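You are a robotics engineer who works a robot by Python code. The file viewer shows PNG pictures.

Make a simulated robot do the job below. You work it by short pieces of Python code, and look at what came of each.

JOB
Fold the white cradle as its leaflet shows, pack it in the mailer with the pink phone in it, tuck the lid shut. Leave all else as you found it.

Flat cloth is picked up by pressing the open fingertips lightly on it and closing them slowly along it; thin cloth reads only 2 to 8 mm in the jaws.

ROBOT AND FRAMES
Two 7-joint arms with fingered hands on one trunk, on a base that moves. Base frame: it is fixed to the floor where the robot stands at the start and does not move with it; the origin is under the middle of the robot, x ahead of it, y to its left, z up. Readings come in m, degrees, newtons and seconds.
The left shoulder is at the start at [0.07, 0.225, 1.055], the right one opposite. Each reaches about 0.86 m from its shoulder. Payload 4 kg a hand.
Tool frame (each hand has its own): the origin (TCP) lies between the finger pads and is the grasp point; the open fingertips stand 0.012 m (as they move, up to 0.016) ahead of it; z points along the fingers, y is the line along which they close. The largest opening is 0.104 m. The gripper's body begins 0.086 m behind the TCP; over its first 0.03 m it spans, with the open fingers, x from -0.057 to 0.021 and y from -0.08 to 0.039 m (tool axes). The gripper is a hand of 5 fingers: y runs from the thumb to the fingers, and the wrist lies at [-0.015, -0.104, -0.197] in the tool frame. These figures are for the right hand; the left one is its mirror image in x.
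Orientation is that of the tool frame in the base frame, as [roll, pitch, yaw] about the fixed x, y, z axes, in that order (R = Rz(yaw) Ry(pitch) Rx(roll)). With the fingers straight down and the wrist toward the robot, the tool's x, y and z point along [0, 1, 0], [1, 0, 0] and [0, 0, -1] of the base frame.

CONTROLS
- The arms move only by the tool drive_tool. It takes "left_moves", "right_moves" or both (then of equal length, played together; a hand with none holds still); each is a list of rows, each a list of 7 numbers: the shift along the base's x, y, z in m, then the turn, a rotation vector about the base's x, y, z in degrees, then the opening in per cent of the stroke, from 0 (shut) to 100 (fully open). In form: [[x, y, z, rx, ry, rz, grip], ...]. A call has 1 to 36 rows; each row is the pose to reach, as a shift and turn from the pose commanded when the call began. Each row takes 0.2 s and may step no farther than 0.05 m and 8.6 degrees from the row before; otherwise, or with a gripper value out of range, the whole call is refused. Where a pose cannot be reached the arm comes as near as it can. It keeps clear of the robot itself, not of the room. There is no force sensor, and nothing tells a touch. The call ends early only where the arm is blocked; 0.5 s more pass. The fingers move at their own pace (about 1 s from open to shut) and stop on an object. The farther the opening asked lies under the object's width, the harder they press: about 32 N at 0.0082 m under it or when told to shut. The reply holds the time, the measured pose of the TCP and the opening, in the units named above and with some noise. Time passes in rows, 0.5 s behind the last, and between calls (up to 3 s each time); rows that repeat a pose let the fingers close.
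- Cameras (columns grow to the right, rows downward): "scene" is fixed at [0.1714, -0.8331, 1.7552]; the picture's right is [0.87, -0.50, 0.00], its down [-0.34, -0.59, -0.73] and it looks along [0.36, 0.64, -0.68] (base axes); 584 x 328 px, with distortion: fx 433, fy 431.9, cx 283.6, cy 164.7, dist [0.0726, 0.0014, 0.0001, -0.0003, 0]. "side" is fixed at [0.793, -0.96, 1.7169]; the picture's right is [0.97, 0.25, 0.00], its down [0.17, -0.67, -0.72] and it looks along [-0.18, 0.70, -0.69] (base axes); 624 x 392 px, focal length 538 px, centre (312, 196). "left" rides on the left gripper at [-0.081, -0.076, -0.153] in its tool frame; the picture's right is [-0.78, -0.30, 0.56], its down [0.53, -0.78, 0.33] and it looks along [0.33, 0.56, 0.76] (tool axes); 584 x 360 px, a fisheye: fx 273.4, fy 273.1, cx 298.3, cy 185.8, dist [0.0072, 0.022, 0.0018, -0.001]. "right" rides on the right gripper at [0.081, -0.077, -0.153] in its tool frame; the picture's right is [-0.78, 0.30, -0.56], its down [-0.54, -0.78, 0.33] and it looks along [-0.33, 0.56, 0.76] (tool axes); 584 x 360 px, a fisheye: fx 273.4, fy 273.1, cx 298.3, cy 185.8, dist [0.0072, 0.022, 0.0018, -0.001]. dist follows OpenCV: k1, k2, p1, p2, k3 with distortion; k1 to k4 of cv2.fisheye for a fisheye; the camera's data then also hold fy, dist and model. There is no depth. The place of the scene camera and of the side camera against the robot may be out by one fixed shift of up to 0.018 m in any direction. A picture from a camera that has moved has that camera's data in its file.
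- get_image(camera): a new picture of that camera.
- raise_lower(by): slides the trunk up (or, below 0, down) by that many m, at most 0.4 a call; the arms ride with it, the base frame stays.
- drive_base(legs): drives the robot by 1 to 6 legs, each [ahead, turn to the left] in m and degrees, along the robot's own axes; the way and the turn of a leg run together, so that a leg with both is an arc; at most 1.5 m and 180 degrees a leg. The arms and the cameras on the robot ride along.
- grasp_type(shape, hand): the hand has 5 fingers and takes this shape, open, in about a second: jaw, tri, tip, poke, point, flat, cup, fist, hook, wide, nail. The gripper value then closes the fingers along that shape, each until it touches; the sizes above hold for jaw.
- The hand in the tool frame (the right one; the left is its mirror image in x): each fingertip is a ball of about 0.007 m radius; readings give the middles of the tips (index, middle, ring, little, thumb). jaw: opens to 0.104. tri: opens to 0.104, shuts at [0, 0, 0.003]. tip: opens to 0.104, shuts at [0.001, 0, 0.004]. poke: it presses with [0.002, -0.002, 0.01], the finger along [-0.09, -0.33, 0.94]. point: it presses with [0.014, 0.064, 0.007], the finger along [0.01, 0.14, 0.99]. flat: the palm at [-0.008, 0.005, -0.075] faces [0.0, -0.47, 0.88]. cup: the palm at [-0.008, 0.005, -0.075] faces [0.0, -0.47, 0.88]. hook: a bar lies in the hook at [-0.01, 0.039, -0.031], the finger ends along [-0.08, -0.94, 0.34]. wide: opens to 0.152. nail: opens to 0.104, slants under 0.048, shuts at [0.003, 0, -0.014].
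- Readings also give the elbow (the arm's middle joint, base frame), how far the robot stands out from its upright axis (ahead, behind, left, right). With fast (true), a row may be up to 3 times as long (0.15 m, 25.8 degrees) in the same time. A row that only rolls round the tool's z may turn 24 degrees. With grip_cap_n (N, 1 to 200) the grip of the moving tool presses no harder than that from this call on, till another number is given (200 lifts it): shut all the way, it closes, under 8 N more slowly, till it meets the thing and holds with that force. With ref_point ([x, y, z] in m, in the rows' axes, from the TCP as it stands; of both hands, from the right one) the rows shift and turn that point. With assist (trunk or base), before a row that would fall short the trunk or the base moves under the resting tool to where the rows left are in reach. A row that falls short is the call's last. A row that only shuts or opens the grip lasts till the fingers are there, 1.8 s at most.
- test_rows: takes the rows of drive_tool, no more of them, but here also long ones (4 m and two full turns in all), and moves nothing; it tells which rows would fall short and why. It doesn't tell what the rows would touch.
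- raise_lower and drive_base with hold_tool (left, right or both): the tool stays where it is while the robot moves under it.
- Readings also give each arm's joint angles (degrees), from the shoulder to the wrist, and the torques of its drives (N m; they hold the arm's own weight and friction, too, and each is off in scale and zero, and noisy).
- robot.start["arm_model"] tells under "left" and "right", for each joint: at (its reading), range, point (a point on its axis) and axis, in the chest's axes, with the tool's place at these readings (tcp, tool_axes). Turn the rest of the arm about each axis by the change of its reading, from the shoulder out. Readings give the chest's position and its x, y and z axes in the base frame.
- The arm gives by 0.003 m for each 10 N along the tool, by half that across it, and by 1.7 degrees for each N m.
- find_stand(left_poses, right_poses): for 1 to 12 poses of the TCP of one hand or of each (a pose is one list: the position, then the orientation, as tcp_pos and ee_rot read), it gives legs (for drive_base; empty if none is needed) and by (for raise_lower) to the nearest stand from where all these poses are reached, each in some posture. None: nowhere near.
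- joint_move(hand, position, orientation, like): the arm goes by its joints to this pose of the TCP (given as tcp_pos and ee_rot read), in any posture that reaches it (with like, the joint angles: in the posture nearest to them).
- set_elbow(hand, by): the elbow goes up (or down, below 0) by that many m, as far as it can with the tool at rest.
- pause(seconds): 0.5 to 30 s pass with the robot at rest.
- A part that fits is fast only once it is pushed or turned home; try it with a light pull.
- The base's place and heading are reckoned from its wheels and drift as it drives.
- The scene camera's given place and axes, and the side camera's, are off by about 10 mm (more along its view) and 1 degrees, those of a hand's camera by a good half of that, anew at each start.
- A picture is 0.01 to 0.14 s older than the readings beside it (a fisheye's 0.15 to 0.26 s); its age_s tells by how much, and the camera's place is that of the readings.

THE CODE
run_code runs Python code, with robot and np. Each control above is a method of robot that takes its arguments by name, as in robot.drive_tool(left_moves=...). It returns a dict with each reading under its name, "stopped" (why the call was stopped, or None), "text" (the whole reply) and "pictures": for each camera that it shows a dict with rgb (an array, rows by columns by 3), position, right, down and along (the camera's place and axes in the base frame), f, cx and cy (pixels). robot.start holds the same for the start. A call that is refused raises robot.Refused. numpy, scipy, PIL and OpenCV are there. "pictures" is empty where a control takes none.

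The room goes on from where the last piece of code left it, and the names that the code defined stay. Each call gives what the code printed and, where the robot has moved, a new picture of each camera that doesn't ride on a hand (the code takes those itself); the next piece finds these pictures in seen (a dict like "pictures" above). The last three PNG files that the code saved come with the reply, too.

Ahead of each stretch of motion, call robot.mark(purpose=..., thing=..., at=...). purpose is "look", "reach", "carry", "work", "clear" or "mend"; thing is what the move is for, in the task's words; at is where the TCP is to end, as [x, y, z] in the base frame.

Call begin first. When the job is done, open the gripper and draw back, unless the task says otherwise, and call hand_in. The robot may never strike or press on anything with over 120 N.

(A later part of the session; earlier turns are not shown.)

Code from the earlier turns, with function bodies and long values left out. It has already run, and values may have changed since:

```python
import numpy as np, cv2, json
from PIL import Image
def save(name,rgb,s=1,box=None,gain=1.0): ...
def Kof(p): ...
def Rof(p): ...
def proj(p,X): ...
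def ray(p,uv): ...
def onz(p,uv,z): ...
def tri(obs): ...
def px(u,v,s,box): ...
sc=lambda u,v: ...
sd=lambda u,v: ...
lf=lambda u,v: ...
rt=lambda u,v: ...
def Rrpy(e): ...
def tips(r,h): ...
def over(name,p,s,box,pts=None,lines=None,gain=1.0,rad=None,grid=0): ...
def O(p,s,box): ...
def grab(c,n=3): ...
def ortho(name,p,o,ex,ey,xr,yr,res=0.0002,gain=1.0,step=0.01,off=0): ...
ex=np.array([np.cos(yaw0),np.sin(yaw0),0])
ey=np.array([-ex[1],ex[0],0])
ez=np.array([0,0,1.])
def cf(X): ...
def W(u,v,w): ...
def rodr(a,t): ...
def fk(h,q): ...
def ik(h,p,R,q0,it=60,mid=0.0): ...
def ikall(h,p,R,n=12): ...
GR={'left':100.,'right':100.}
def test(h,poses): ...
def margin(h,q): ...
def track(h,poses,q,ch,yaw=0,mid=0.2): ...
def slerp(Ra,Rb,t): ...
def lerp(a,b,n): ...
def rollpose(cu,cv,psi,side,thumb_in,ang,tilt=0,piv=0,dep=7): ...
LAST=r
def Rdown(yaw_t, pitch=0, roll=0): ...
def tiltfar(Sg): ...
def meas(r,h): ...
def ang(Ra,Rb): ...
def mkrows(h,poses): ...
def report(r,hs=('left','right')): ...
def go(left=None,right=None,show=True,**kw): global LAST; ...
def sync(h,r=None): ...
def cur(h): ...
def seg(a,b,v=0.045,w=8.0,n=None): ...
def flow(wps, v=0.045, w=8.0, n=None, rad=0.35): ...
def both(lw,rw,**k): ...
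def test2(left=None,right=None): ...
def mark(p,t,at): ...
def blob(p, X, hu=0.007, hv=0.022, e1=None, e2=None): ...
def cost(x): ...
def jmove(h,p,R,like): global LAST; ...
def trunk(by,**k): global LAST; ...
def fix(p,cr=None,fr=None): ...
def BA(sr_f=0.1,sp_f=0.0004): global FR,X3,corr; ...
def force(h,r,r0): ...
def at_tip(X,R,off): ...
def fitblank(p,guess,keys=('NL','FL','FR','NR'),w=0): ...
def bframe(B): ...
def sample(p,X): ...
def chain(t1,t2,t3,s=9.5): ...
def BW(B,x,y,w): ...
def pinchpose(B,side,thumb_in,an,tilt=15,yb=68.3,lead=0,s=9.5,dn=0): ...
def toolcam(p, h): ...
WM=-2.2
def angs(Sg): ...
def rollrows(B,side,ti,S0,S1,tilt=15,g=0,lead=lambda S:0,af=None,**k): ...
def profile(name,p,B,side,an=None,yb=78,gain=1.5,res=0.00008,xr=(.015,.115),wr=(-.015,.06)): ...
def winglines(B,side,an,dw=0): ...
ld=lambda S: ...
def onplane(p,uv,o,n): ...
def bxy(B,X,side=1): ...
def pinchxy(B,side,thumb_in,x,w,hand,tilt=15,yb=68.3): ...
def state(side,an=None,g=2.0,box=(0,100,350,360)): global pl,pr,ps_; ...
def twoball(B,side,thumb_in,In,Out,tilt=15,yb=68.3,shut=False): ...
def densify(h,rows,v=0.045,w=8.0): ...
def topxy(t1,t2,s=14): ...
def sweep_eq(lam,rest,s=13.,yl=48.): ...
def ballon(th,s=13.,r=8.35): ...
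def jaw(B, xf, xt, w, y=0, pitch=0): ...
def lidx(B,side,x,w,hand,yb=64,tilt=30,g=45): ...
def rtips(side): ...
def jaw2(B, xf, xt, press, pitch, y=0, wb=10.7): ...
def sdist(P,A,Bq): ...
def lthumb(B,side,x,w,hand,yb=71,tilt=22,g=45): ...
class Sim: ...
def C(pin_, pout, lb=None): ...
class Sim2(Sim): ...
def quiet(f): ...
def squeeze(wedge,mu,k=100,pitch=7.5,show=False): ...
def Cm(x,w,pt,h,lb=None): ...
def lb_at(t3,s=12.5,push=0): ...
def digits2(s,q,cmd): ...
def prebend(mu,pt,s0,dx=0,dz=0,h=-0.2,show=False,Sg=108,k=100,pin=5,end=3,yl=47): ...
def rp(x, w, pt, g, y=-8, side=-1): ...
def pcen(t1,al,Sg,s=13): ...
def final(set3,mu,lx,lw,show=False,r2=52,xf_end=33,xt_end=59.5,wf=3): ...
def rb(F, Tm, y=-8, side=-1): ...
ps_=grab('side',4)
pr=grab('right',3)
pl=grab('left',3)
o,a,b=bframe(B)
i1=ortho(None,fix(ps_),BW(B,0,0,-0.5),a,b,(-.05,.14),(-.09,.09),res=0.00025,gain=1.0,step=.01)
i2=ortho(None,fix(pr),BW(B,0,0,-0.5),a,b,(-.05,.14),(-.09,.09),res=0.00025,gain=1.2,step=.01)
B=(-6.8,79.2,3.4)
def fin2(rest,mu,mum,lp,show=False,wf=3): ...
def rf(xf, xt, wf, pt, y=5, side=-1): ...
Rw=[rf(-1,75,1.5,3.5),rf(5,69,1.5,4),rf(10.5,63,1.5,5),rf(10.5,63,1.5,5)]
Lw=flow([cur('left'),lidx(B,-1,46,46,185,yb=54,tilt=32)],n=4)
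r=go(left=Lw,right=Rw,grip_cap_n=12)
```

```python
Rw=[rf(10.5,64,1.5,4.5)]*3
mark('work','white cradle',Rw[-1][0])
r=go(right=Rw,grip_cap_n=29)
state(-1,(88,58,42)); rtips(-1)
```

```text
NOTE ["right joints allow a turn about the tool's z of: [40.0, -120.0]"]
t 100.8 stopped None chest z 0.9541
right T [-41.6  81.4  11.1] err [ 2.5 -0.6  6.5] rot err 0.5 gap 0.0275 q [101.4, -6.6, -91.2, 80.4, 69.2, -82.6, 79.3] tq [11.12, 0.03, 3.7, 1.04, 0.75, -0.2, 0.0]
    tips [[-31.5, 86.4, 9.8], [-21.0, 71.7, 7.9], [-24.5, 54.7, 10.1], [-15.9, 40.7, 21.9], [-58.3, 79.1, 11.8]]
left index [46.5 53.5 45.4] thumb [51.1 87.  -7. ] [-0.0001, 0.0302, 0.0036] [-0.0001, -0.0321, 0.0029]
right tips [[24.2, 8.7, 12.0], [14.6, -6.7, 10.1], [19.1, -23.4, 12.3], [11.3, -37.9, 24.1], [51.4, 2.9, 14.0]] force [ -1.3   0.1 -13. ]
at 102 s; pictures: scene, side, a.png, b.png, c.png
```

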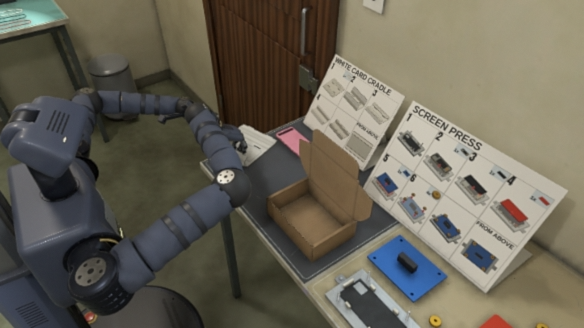

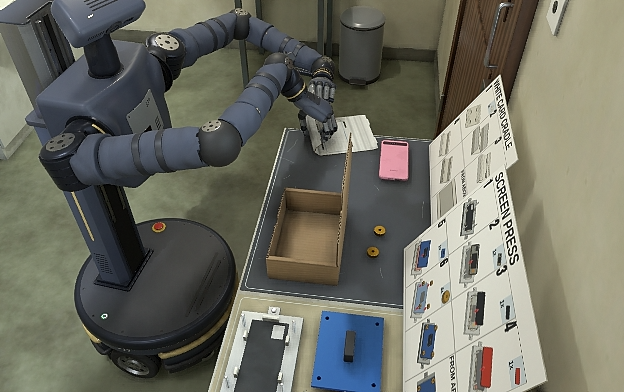

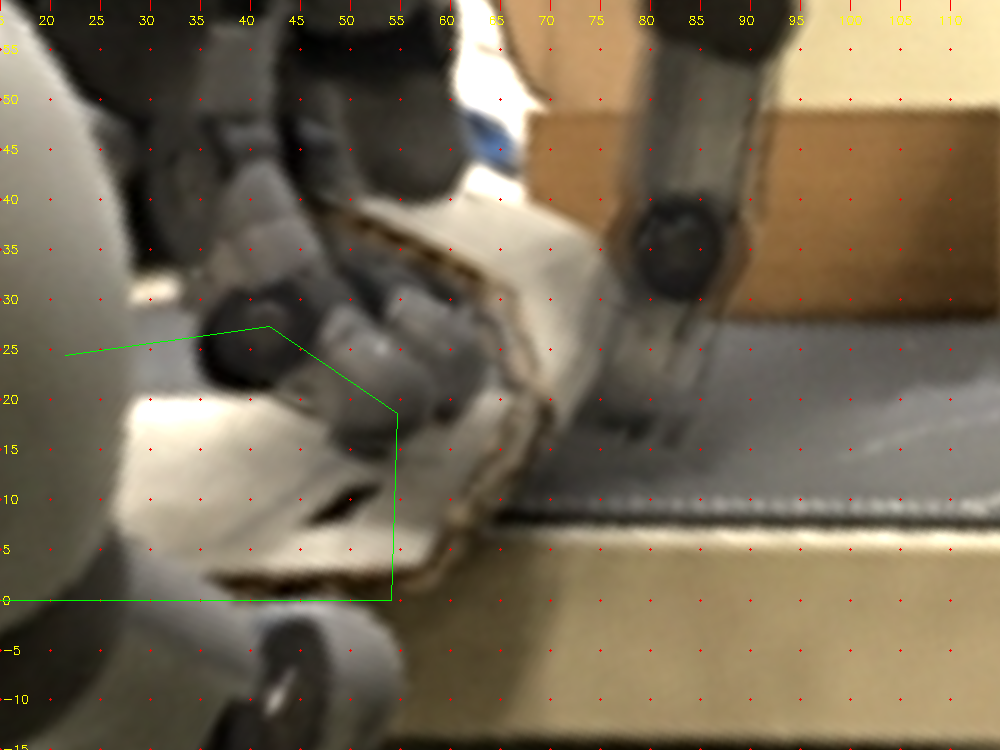

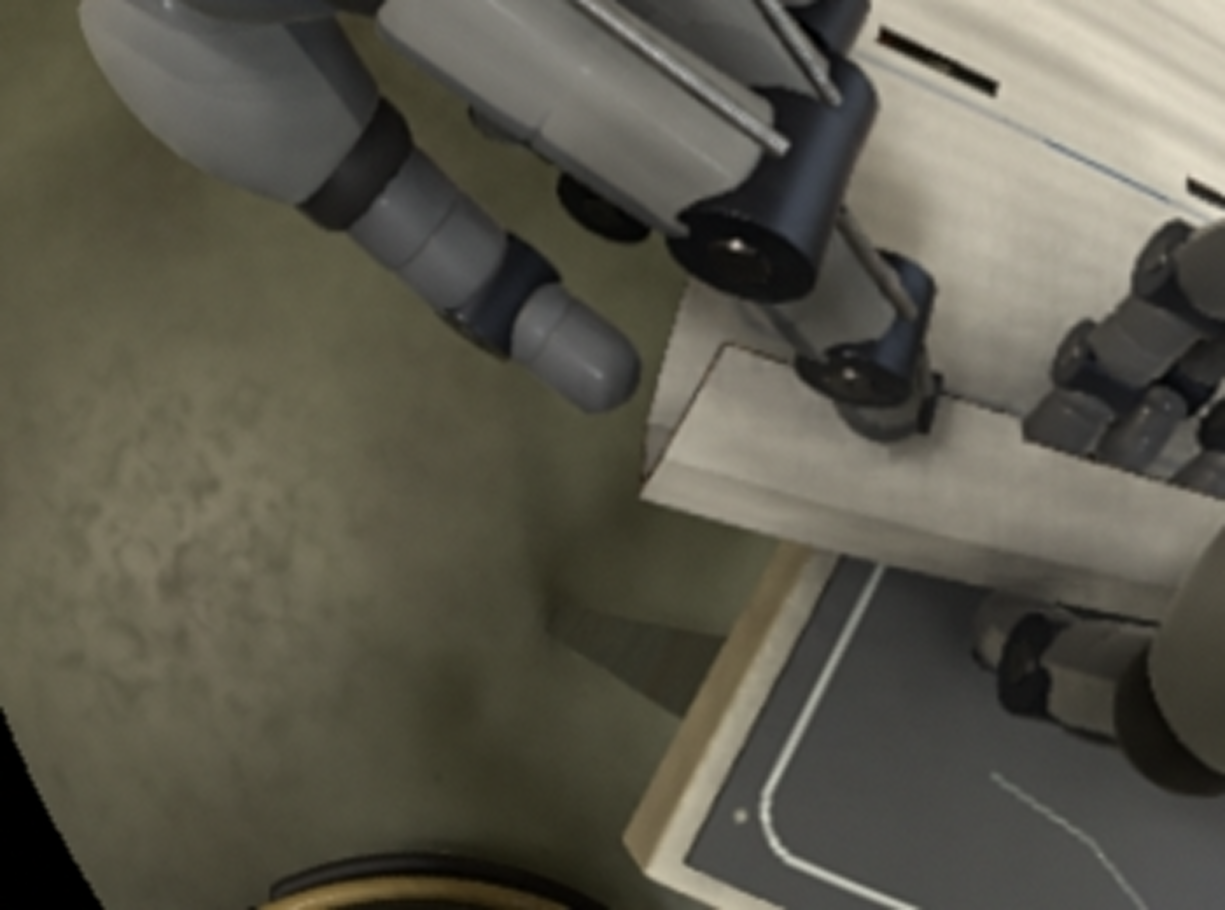

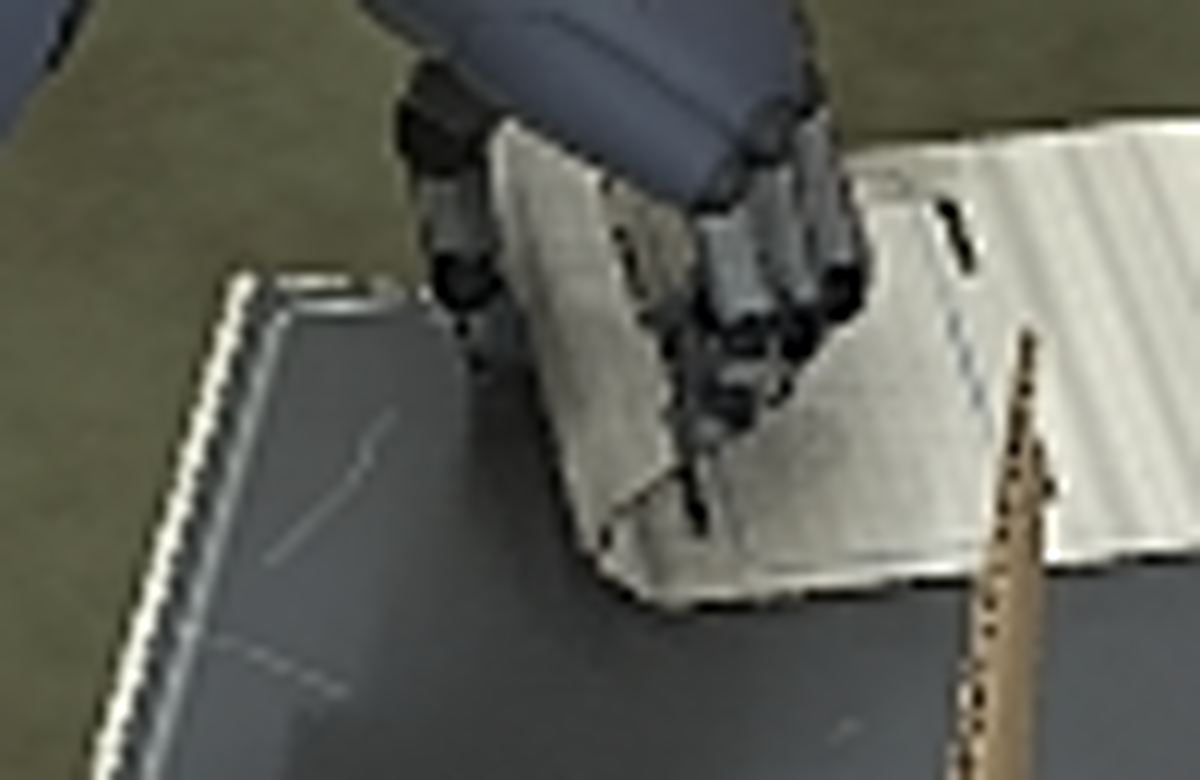

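```python
ps_=grab('side',4); pr=grab('right',3); pl=grab('left',3)
i1=ortho(None,fix(ps_),W(0,0,-0.5),ex,ey,(-.09,.15),(-.02,.21),res=0.00032,gain=1.0,step=.01)
i2=ortho(None,fix(pr),W(0,0,-0.5),ex,ey,(-.09,.15),(-.02,.21),res=0.00032,gain=1.2,step=.01)
Image.fromarray(np.hstack([i1,i2])).save('b.png')
save('a.png',pl['rgb'],2.6,(0,0,584,360),gain=1.5)
save('c.png',pr['rgb'],2.6,(0,0,584,360),gain=1.3)
```

```text
at 102 s; pictures: b.png, a.png, c.png
```

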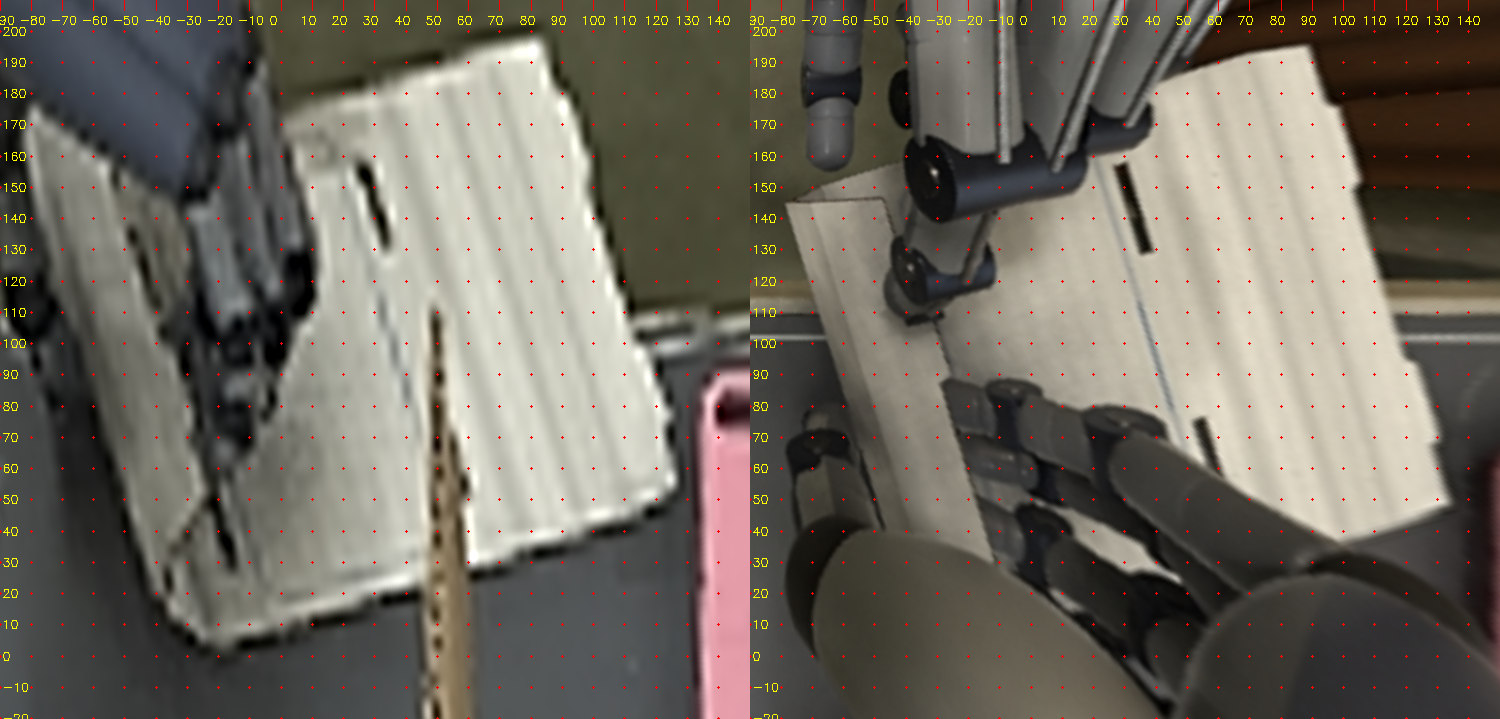

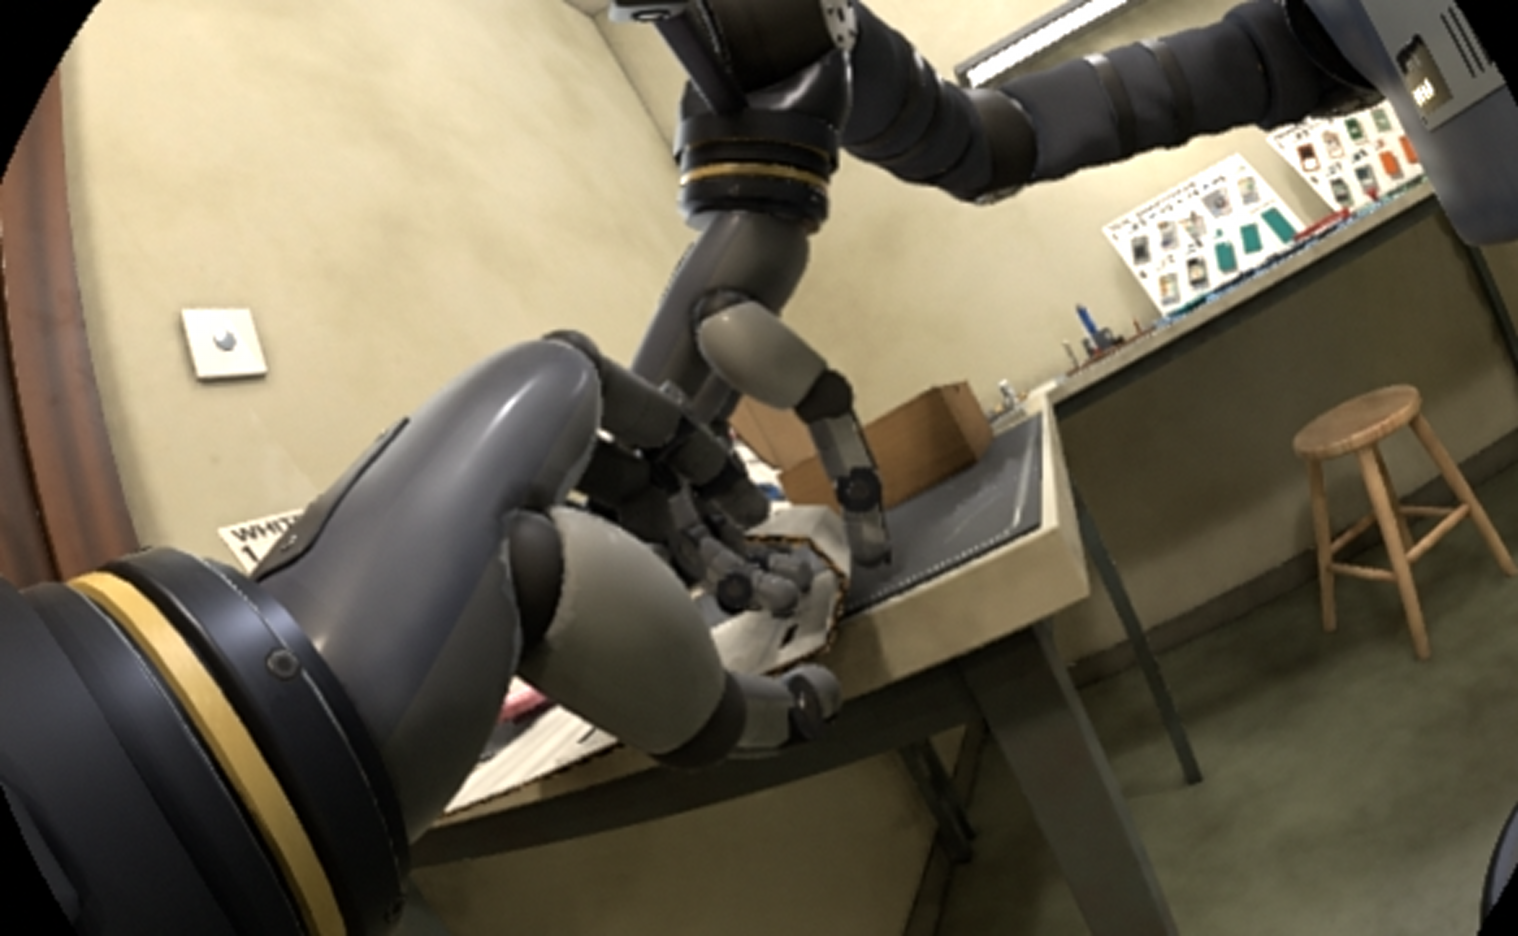

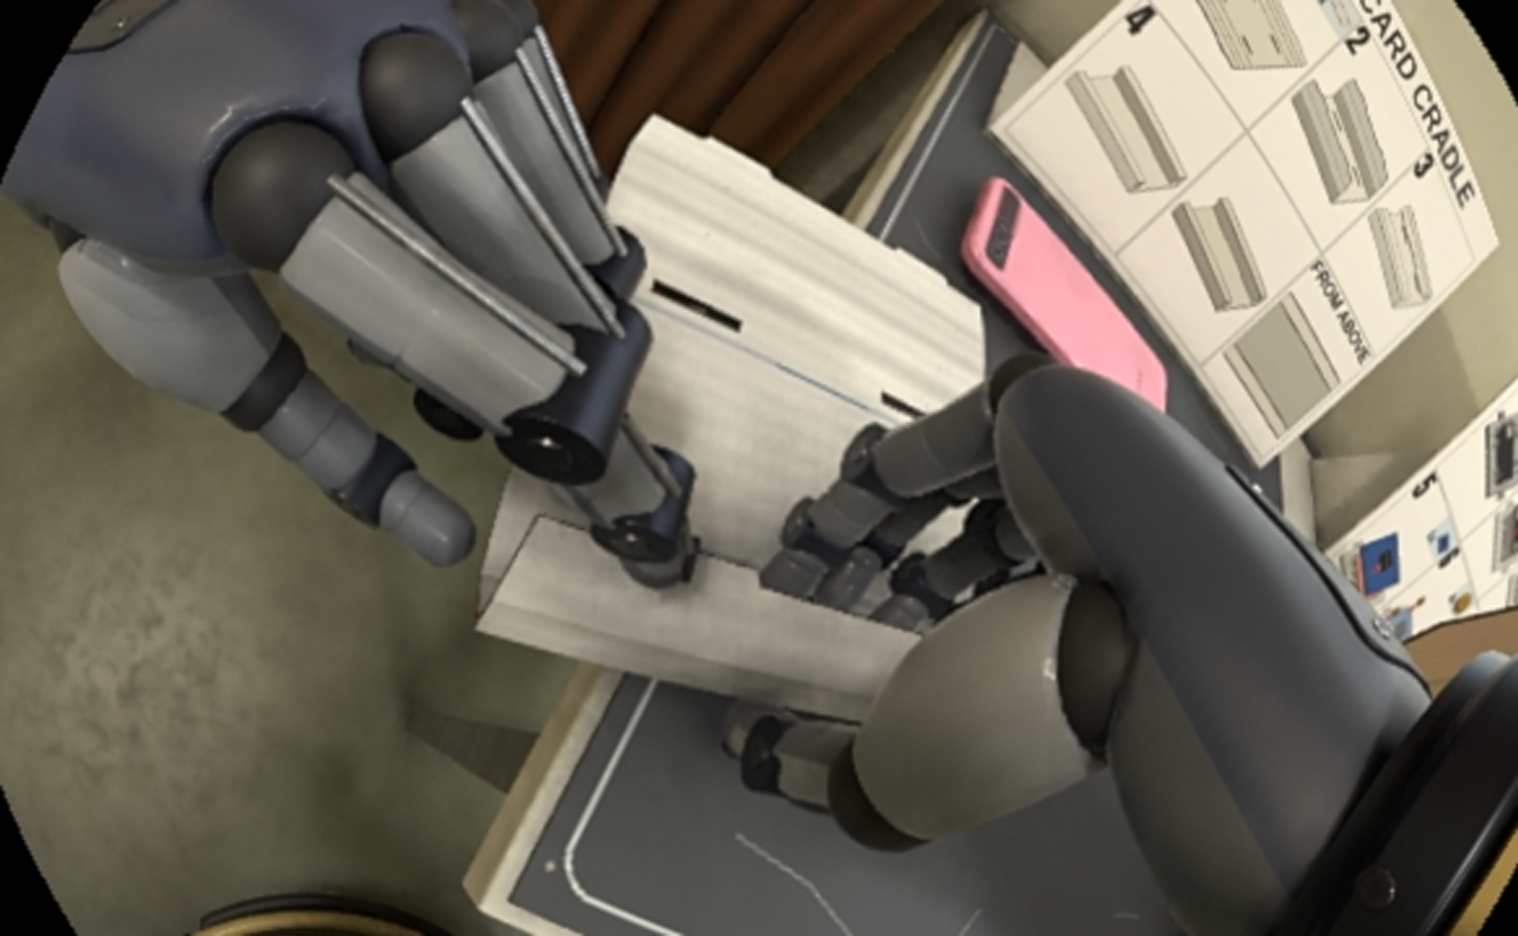

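```python
print(fitblank(ps_,(5,91,17),keys=('FL',),w=-0.5))
e1=rodr(ez,np.radians(17))@ex; e2=rodr(ez,np.radians(17))@ey
print(cf(blob(pr,W(33,143,-0.5),e1=e1,e2=e2)[1]))
B=(8,91.3,17)
print([bxy(B,t,-1).tolist() for t in tips(LAST,'left')],bxy(B,cur('right')[0],-1))
g0=GR['right']; hd=(15+1.04*g0)/2
def rq(xt,wt,pt,y,hd=hd):
    # fixed opening; the thumb's ball centre at (xt,wt)
    P=rp(xt-hd*np.cos(np.radians(pt)),wt-hd*np.sin(np.radians(pt)),pt,0,y); return (P[0],P[1],g0)
p0=cur('right'); o,a,b=bframe(B)
R1=(p0[0]-0.006*a+0.008*ez,p0[1],g0); R2=(p0[0]-0.008*a+0.014*ez,p0[1],g0)
Rw=[R1,R2]+flow([R2,rq(80,17,2.5,-22)],v=0.012,w=5)
Lw=flow([cur('left'),lidx(B,-1,42,55,190,yb=53,tilt=42),lidx(B,-1,12,42,195,yb=47,tilt=52),lidx(B,-1,5,21,195,yb=38,tilt=52),lidx(B,-1,5,13,195,yb=16,tilt=52)],v=0.02,w=7)
print(len(Rw),len(Lw))
if test2(Lw,Rw):
    mark('mend','white cradle',Rw[-1][0])
    r=go(left=Lw,right=Rw)
    state(-1,(40,56,45)); rtips(-1)
    i1=ortho(None,fix(ps_),BW(B,0,0,-0.5),a,b,(-.08,.11),(-.09,.09),res=0.00025,gain=1.0,step=.01)
    i2=ortho(None,fix(pr),BW(B,0,0,-0.5),a,b,(-.08,.11),(-.09,.09),res=0.00025,gain=1.2,step=.01)
    Image.fromarray(np.hstack([i1,i2])).save('c.png')
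```

```text
slots [[29.3, 146.4]] res 0.0
(np.float64(-9.70328668020981), np.float64(104.25641499870108), np.float64(0.0))
[ 28.  158.1  -0.5]
[[50.3, 55.7, 45.4], [28.6, 113.0, 42.5], [8.8, 117.4, 42.9], [-3.9, 121.2, 43.4], [46.9, 89.4, -7.0]] [52.5  6.3  6.8]
6 8
8 rows: every row is in reach
NOTE ["left joints allow a turn about the tool's z of: [310.0, -40.0]", "right joints allow a turn about the tool's z of: [60.0, -110.0]"]
t 104.3 stopped None chest z 0.9553
left T [-13.6 129.5  -5.8] err [-0.3  0.4 -0.7] rot err 0.3 gap 0.0477 q [75.8, 70.0, -84.3, 93.2, -18.2, 47.0, 108.6] tq [11.42, 4.41, 7.7, 0.95, 1.01, 0.09, 0.02]
    tips [[-2.2, 105.8, 9.5], [-7.3, 164.8, 25.7], [8.4, 177.6, 25.9], [18.1, 186.5, 26.6], [-25.8, 150.3, -27.1]]
right T [-34.9  56.2  17.4] err [1.4 1.4 0.6] rot err 0.1 gap 0.0386 q [100.6, 1.4, -90.1, 86.9, 69.4, -75.4, 66.4] tq [17.06, 1.61, 8.08, 0.02, -0.71, 0.18, -0.04]
    tips [[-11.3, 69.9, 12.4], [-5.5, 53.6, 12.3], [-1.5, 36.0, 16.7], [5.2, 24.9, 27.7], [-61.7, 48.1, 14.9]]
left index [ 5.6 16.8 11.7] thumb [ 15.1  66.3 -24.9] [-0.0001, 0.0302, 0.0036] [-0.0001, -0.0321, 0.0029]
right tips [[24.7, -14.8, 14.6], [23.9, -32.1, 14.5], [25.2, -50.1, 18.9], [22.0, -62.7, 29.9], [79.2, -20.9, 17.1]] force [-0.3 -0.5  0.5]
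at 104 s; pictures: scene, side, a.png, b.png, c.png
```

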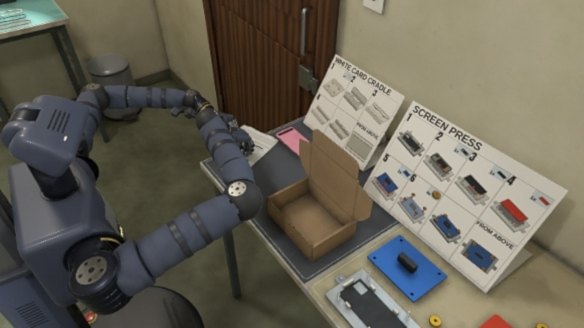

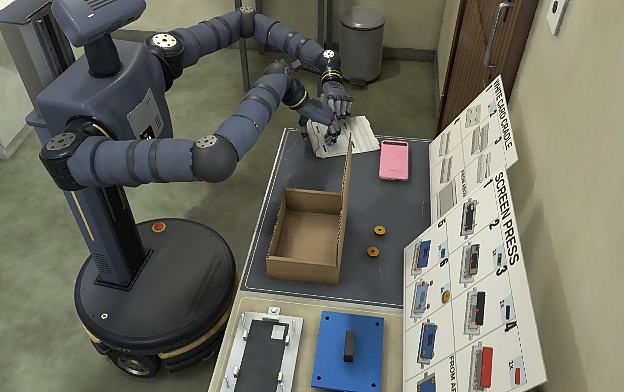

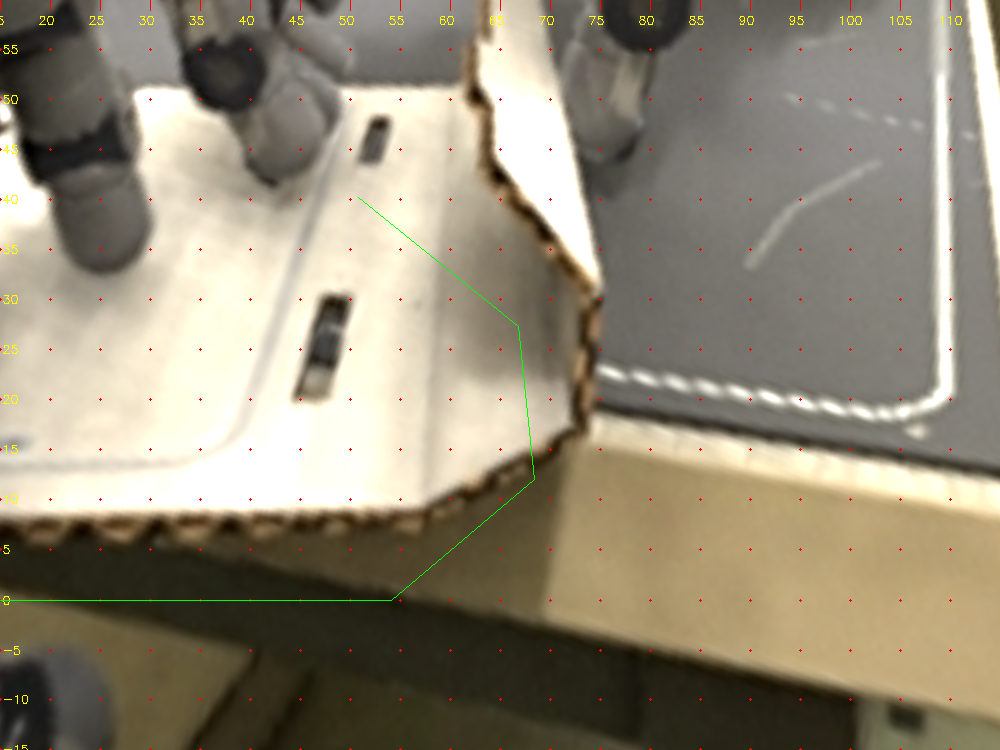

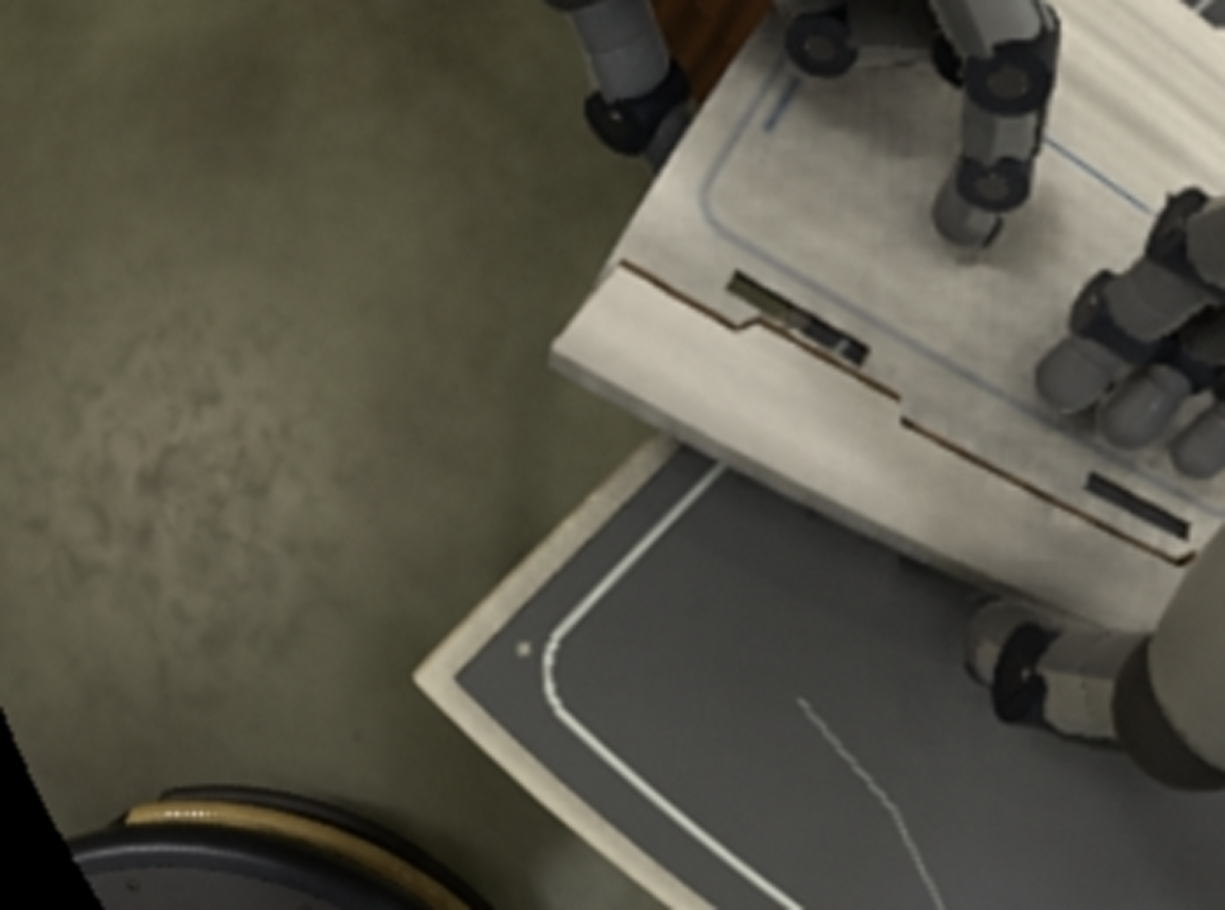

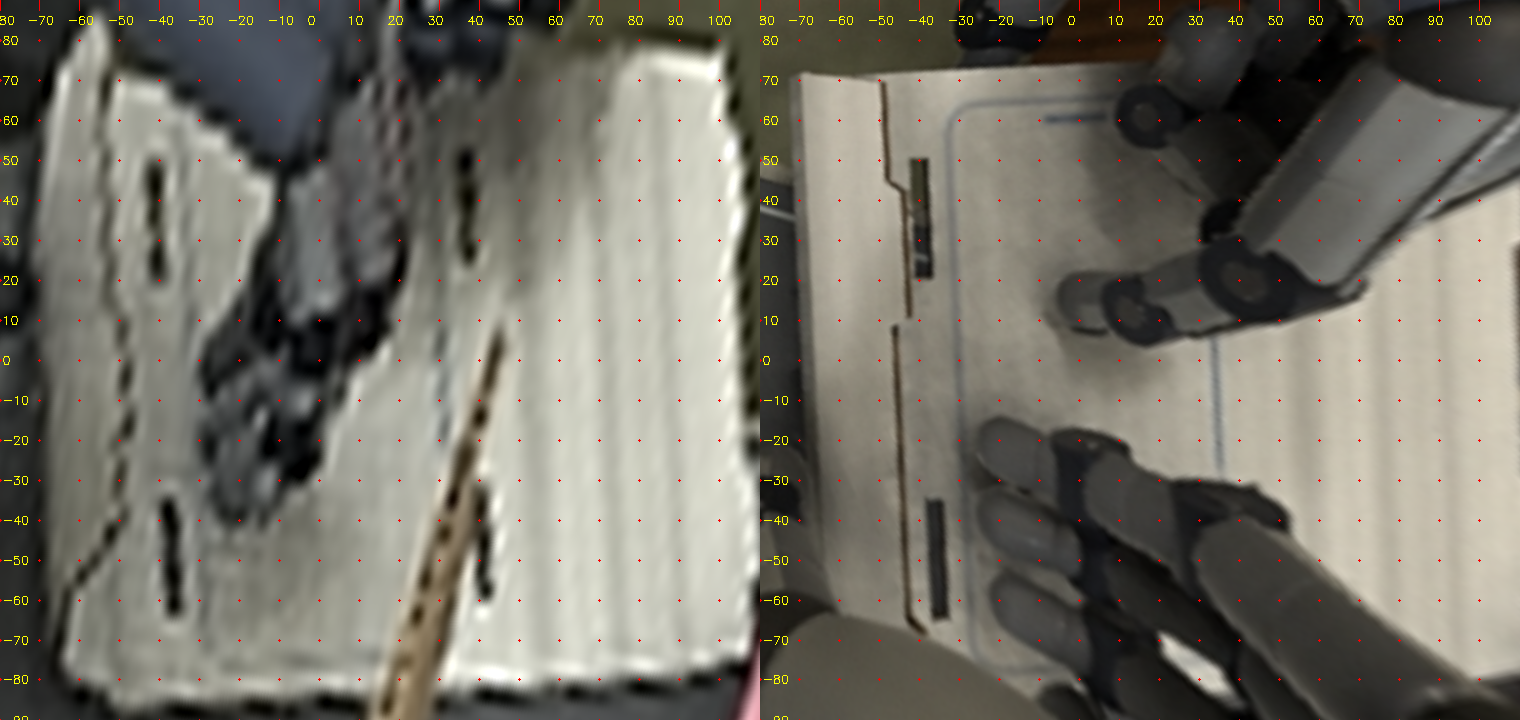

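```python
B=(10.9,86.7,19.7)
Lw=[lidx(B,-1,4,12,195,yb=15,tilt=52),lidx(B,-1,4,6,195,yb=14,tilt=52),lidx(B,-1,4,1.5,195,yb=14,tilt=52)]
Rw=[rq(81,16,2.5,-18),rq(80.5,15,2.5,-19),rq(80,15,2.5,-19),rq(77,15,2.5,-19),rq(72,15,2.5,-19),rq(67,15.5,3,-19),rq(62,16,3.5,-19),rq(60,16,4,-19)]
if test2(Lw,Rw):
    mark('work','white cradle',Rw[-1][0])
    r=go(left=Lw,right=Rw)
    state(-1,(88,56,45)); rtips(-1)
    o,a,b=bframe(B)
    i1=ortho(None,fix(ps_),BW(B,0,0,-0.5),a,b,(-.08,.11),(-.09,.09),res=0.00025,gain=1.0,step=.01)
    i2=ortho(None,fix(pr),BW(B,0,0,-0.5),a,b,(-.08,.11),(-.09,.09),res=0.00025,gain=1.2,step=.01)
    Image.fromarray(np.hstack([i1,i2])).save('c.png')
```

```text
8 rows: every row is in reach
NOTE ["left joints allow a turn about the tool's z of: [310.0, -30.0]", "right joints allow a turn about the tool's z of: [60.0, -100.0]"]
t 106.4 stopped None chest z 0.9561
left T [-11.5 121.7 -10.7] err [-1.  -0.2  5.9] rot err 1.0 gap 0.0484 q [74.2, 70.3, -84.1, 95.4, -17.5, 41.8, 108.0] tq [7.48, 2.89, 3.83, 0.92, -0.39, 0.17, -0.06]
    tips [[2.8, 98.3, 5.3], [-7.4, 157.6, 20.5], [7.6, 171.3, 20.7], [16.8, 180.7, 21.3], [-24.7, 141.6, -32.3]]
right T [-17.9  56.6  20.7] err [-4.2 -1.1  5.6] rot err 0.3 gap 0.0448 q [99.6, -0.4, -89.2, 79.9, 71.9, -73.9, 57.8] tq [15.49, 2.5, 5.1, -2.37, -1.9, 0.95, -0.06]
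    tips [[4.9, 71.5, 15.0], [11.4, 55.4, 14.9], [16.4, 38.1, 19.5], [23.9, 27.5, 30.5], [-50.8, 44.7, 20.5]]
left index [ 3.7 13.7  7.5] thumb [ 15.   63.7 -30.1] [0.0013, 0.0315, 0.0037] [-0.0001, -0.0321, 0.0029]
right tips [[10.8, -12.3, 17.2], [10.0, -29.6, 17.1], [11.2, -47.6, 21.7], [7.7, -60.1, 32.7], [72.3, -18.7, 22.7]] force [ 9.7  3.3 -7.4]
at 108 s; pictures: scene, side, a.png, b.png, c.png
```

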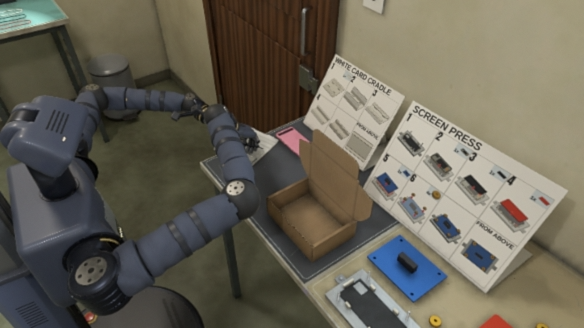

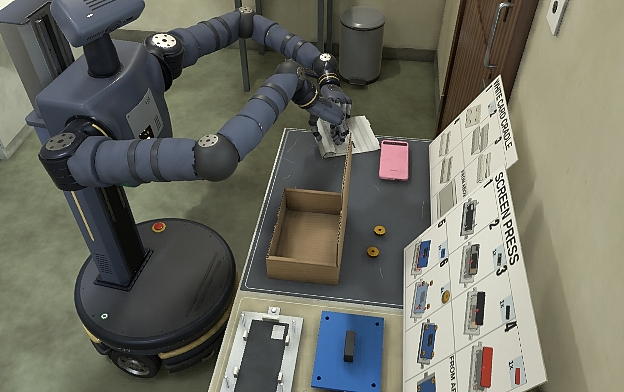

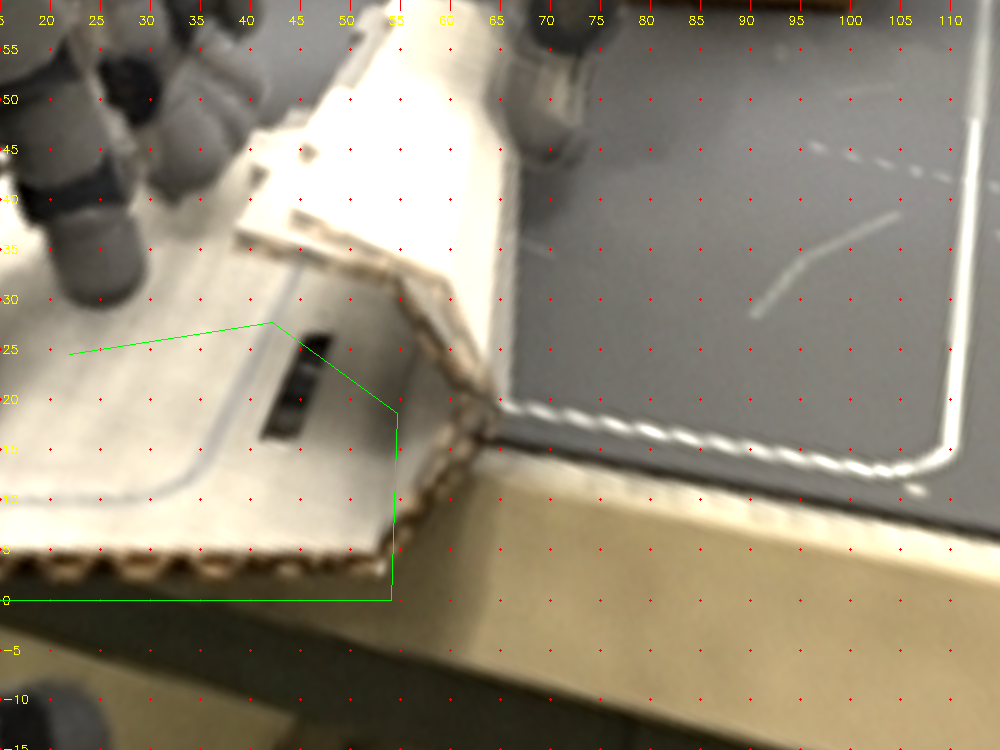

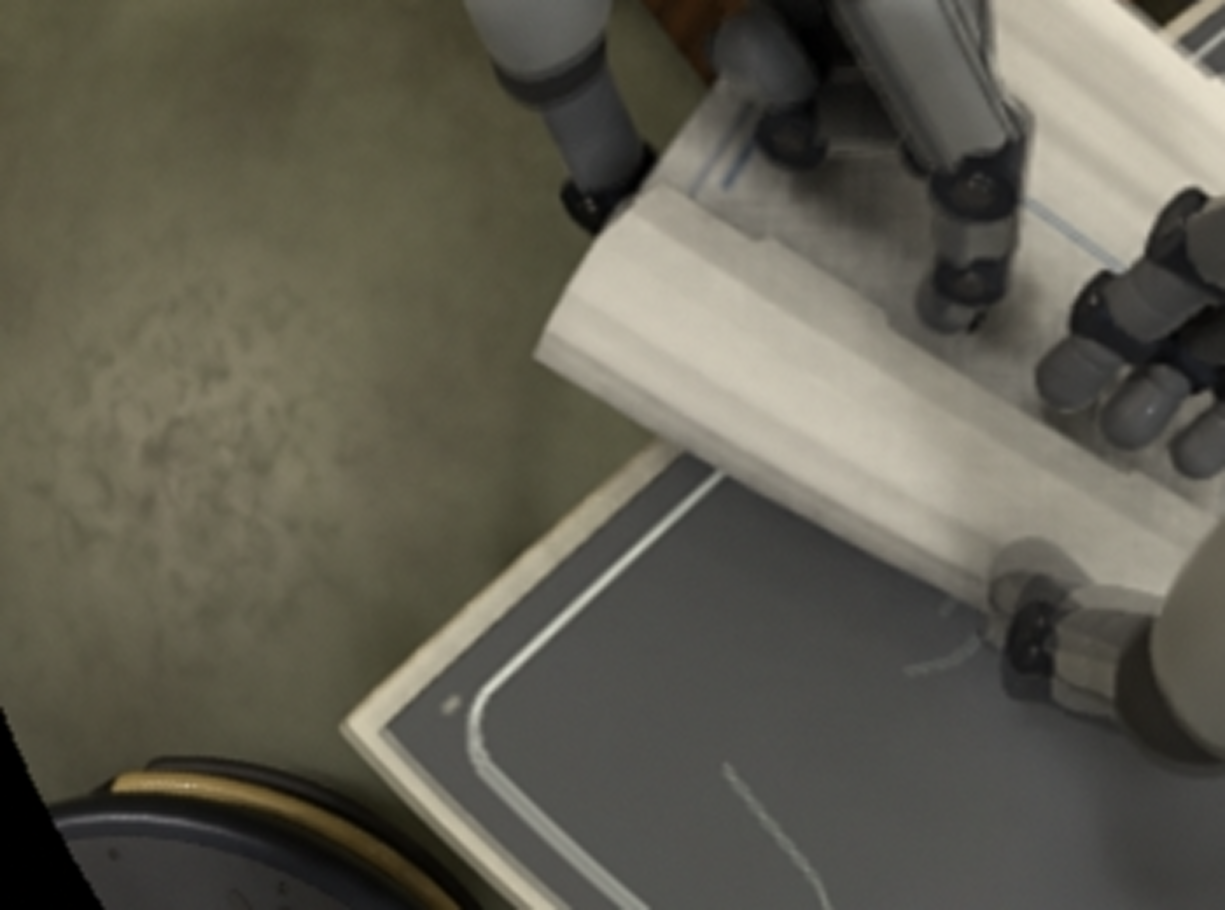

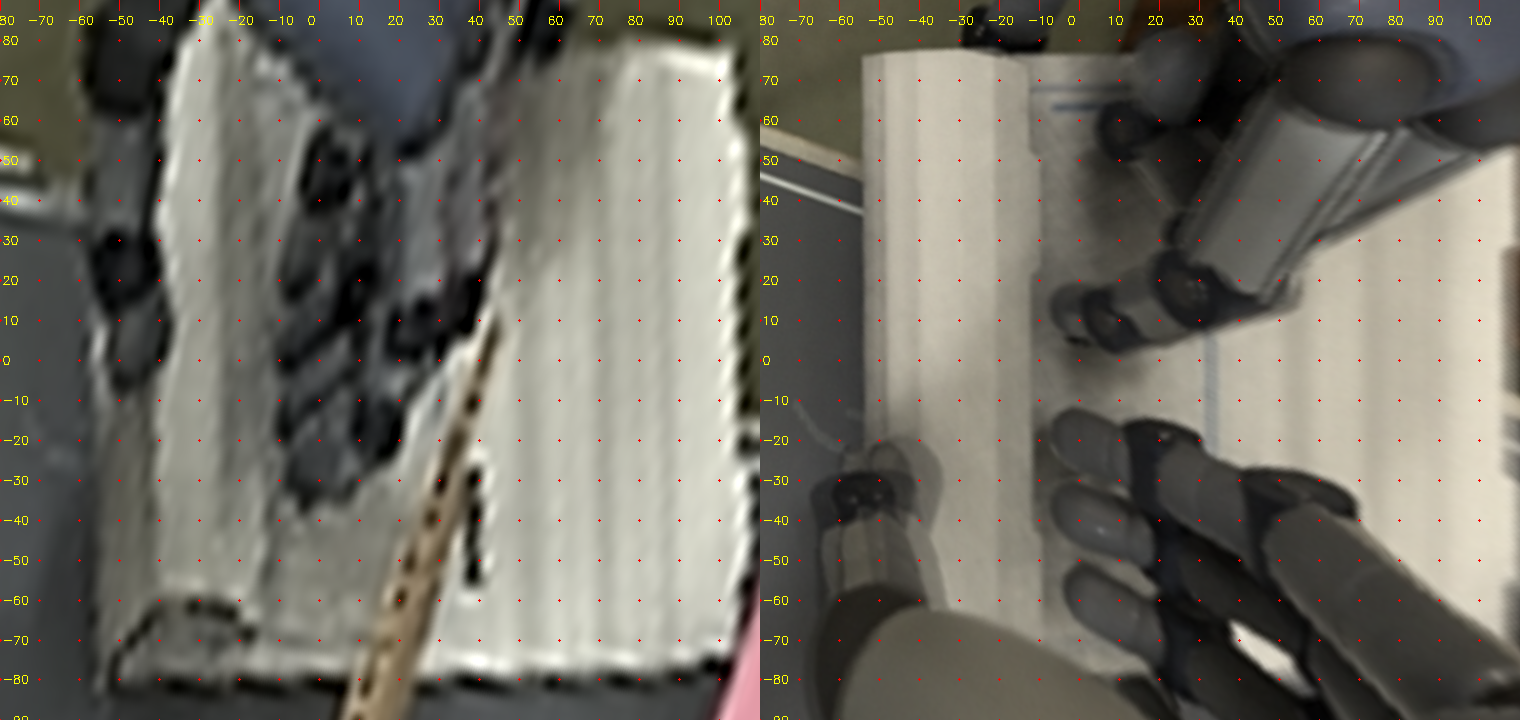

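```python
r=robot.pause(seconds=0.5); LAST=r; report(r,['left','right'])
state(-1,(88,56,45)); rtips(-1)
o,a,b=bframe(B)
im=ortho(None,fix(ps_),BW(B,0,-78,WM),-a,ez,(.0,.085),(-.010,.045),res=0.00008,gain=1.3,step=.005)
Image.fromarray(im).save('c.png')
```

```text
t 108.1 stopped None chest z 0.9542
left T [-11.  121.5 -10.5] err [-0.5 -0.5  6.1] rot err 1.1 gap 0.0469 q [74.1, 70.3, -83.9, 95.4, -17.3, 41.9, 107.8] tq [5.92, 3.92, 2.74, 0.53, -0.76, 0.19, -0.16]
    tips [[2.6, 98.2, 5.5], [-6.9, 157.4, 20.5], [8.0, 171.1, 20.7], [17.2, 180.6, 21.3], [-24.3, 141.3, -32.2]]
right T [-14.2  57.6  16.4] err [-0.4 -0.1  1.3] rot err 0.2 gap 0.0379 q [99.4, -0.4, -89.4, 79.7, 71.7, -73.7, 57.8] tq [16.03, 2.63, 6.54, -0.22, -1.04, 0.62, 0.04]
    tips [[8.6, 72.5, 10.8], [15.2, 56.5, 10.7], [20.1, 39.1, 15.2], [27.6, 28.5, 26.2], [-38.6, 49.9, 14.4]]
left index [ 4.  13.6  7.7] thumb [ 14.7  63.2 -30. ] [0.0007, 0.0311, 0.0037] [-0.0001, -0.0321, 0.0029]
right tips [[7.0, -12.6, 13.0], [6.2, -29.9, 12.9], [7.4, -47.9, 17.4], [3.9, -60.5, 28.4], [59.0, -17.9, 16.6]] force [ 3.6  1.8 -3.6]
at 109 s; pictures: scene, side, a.png, b.png, c.png
```

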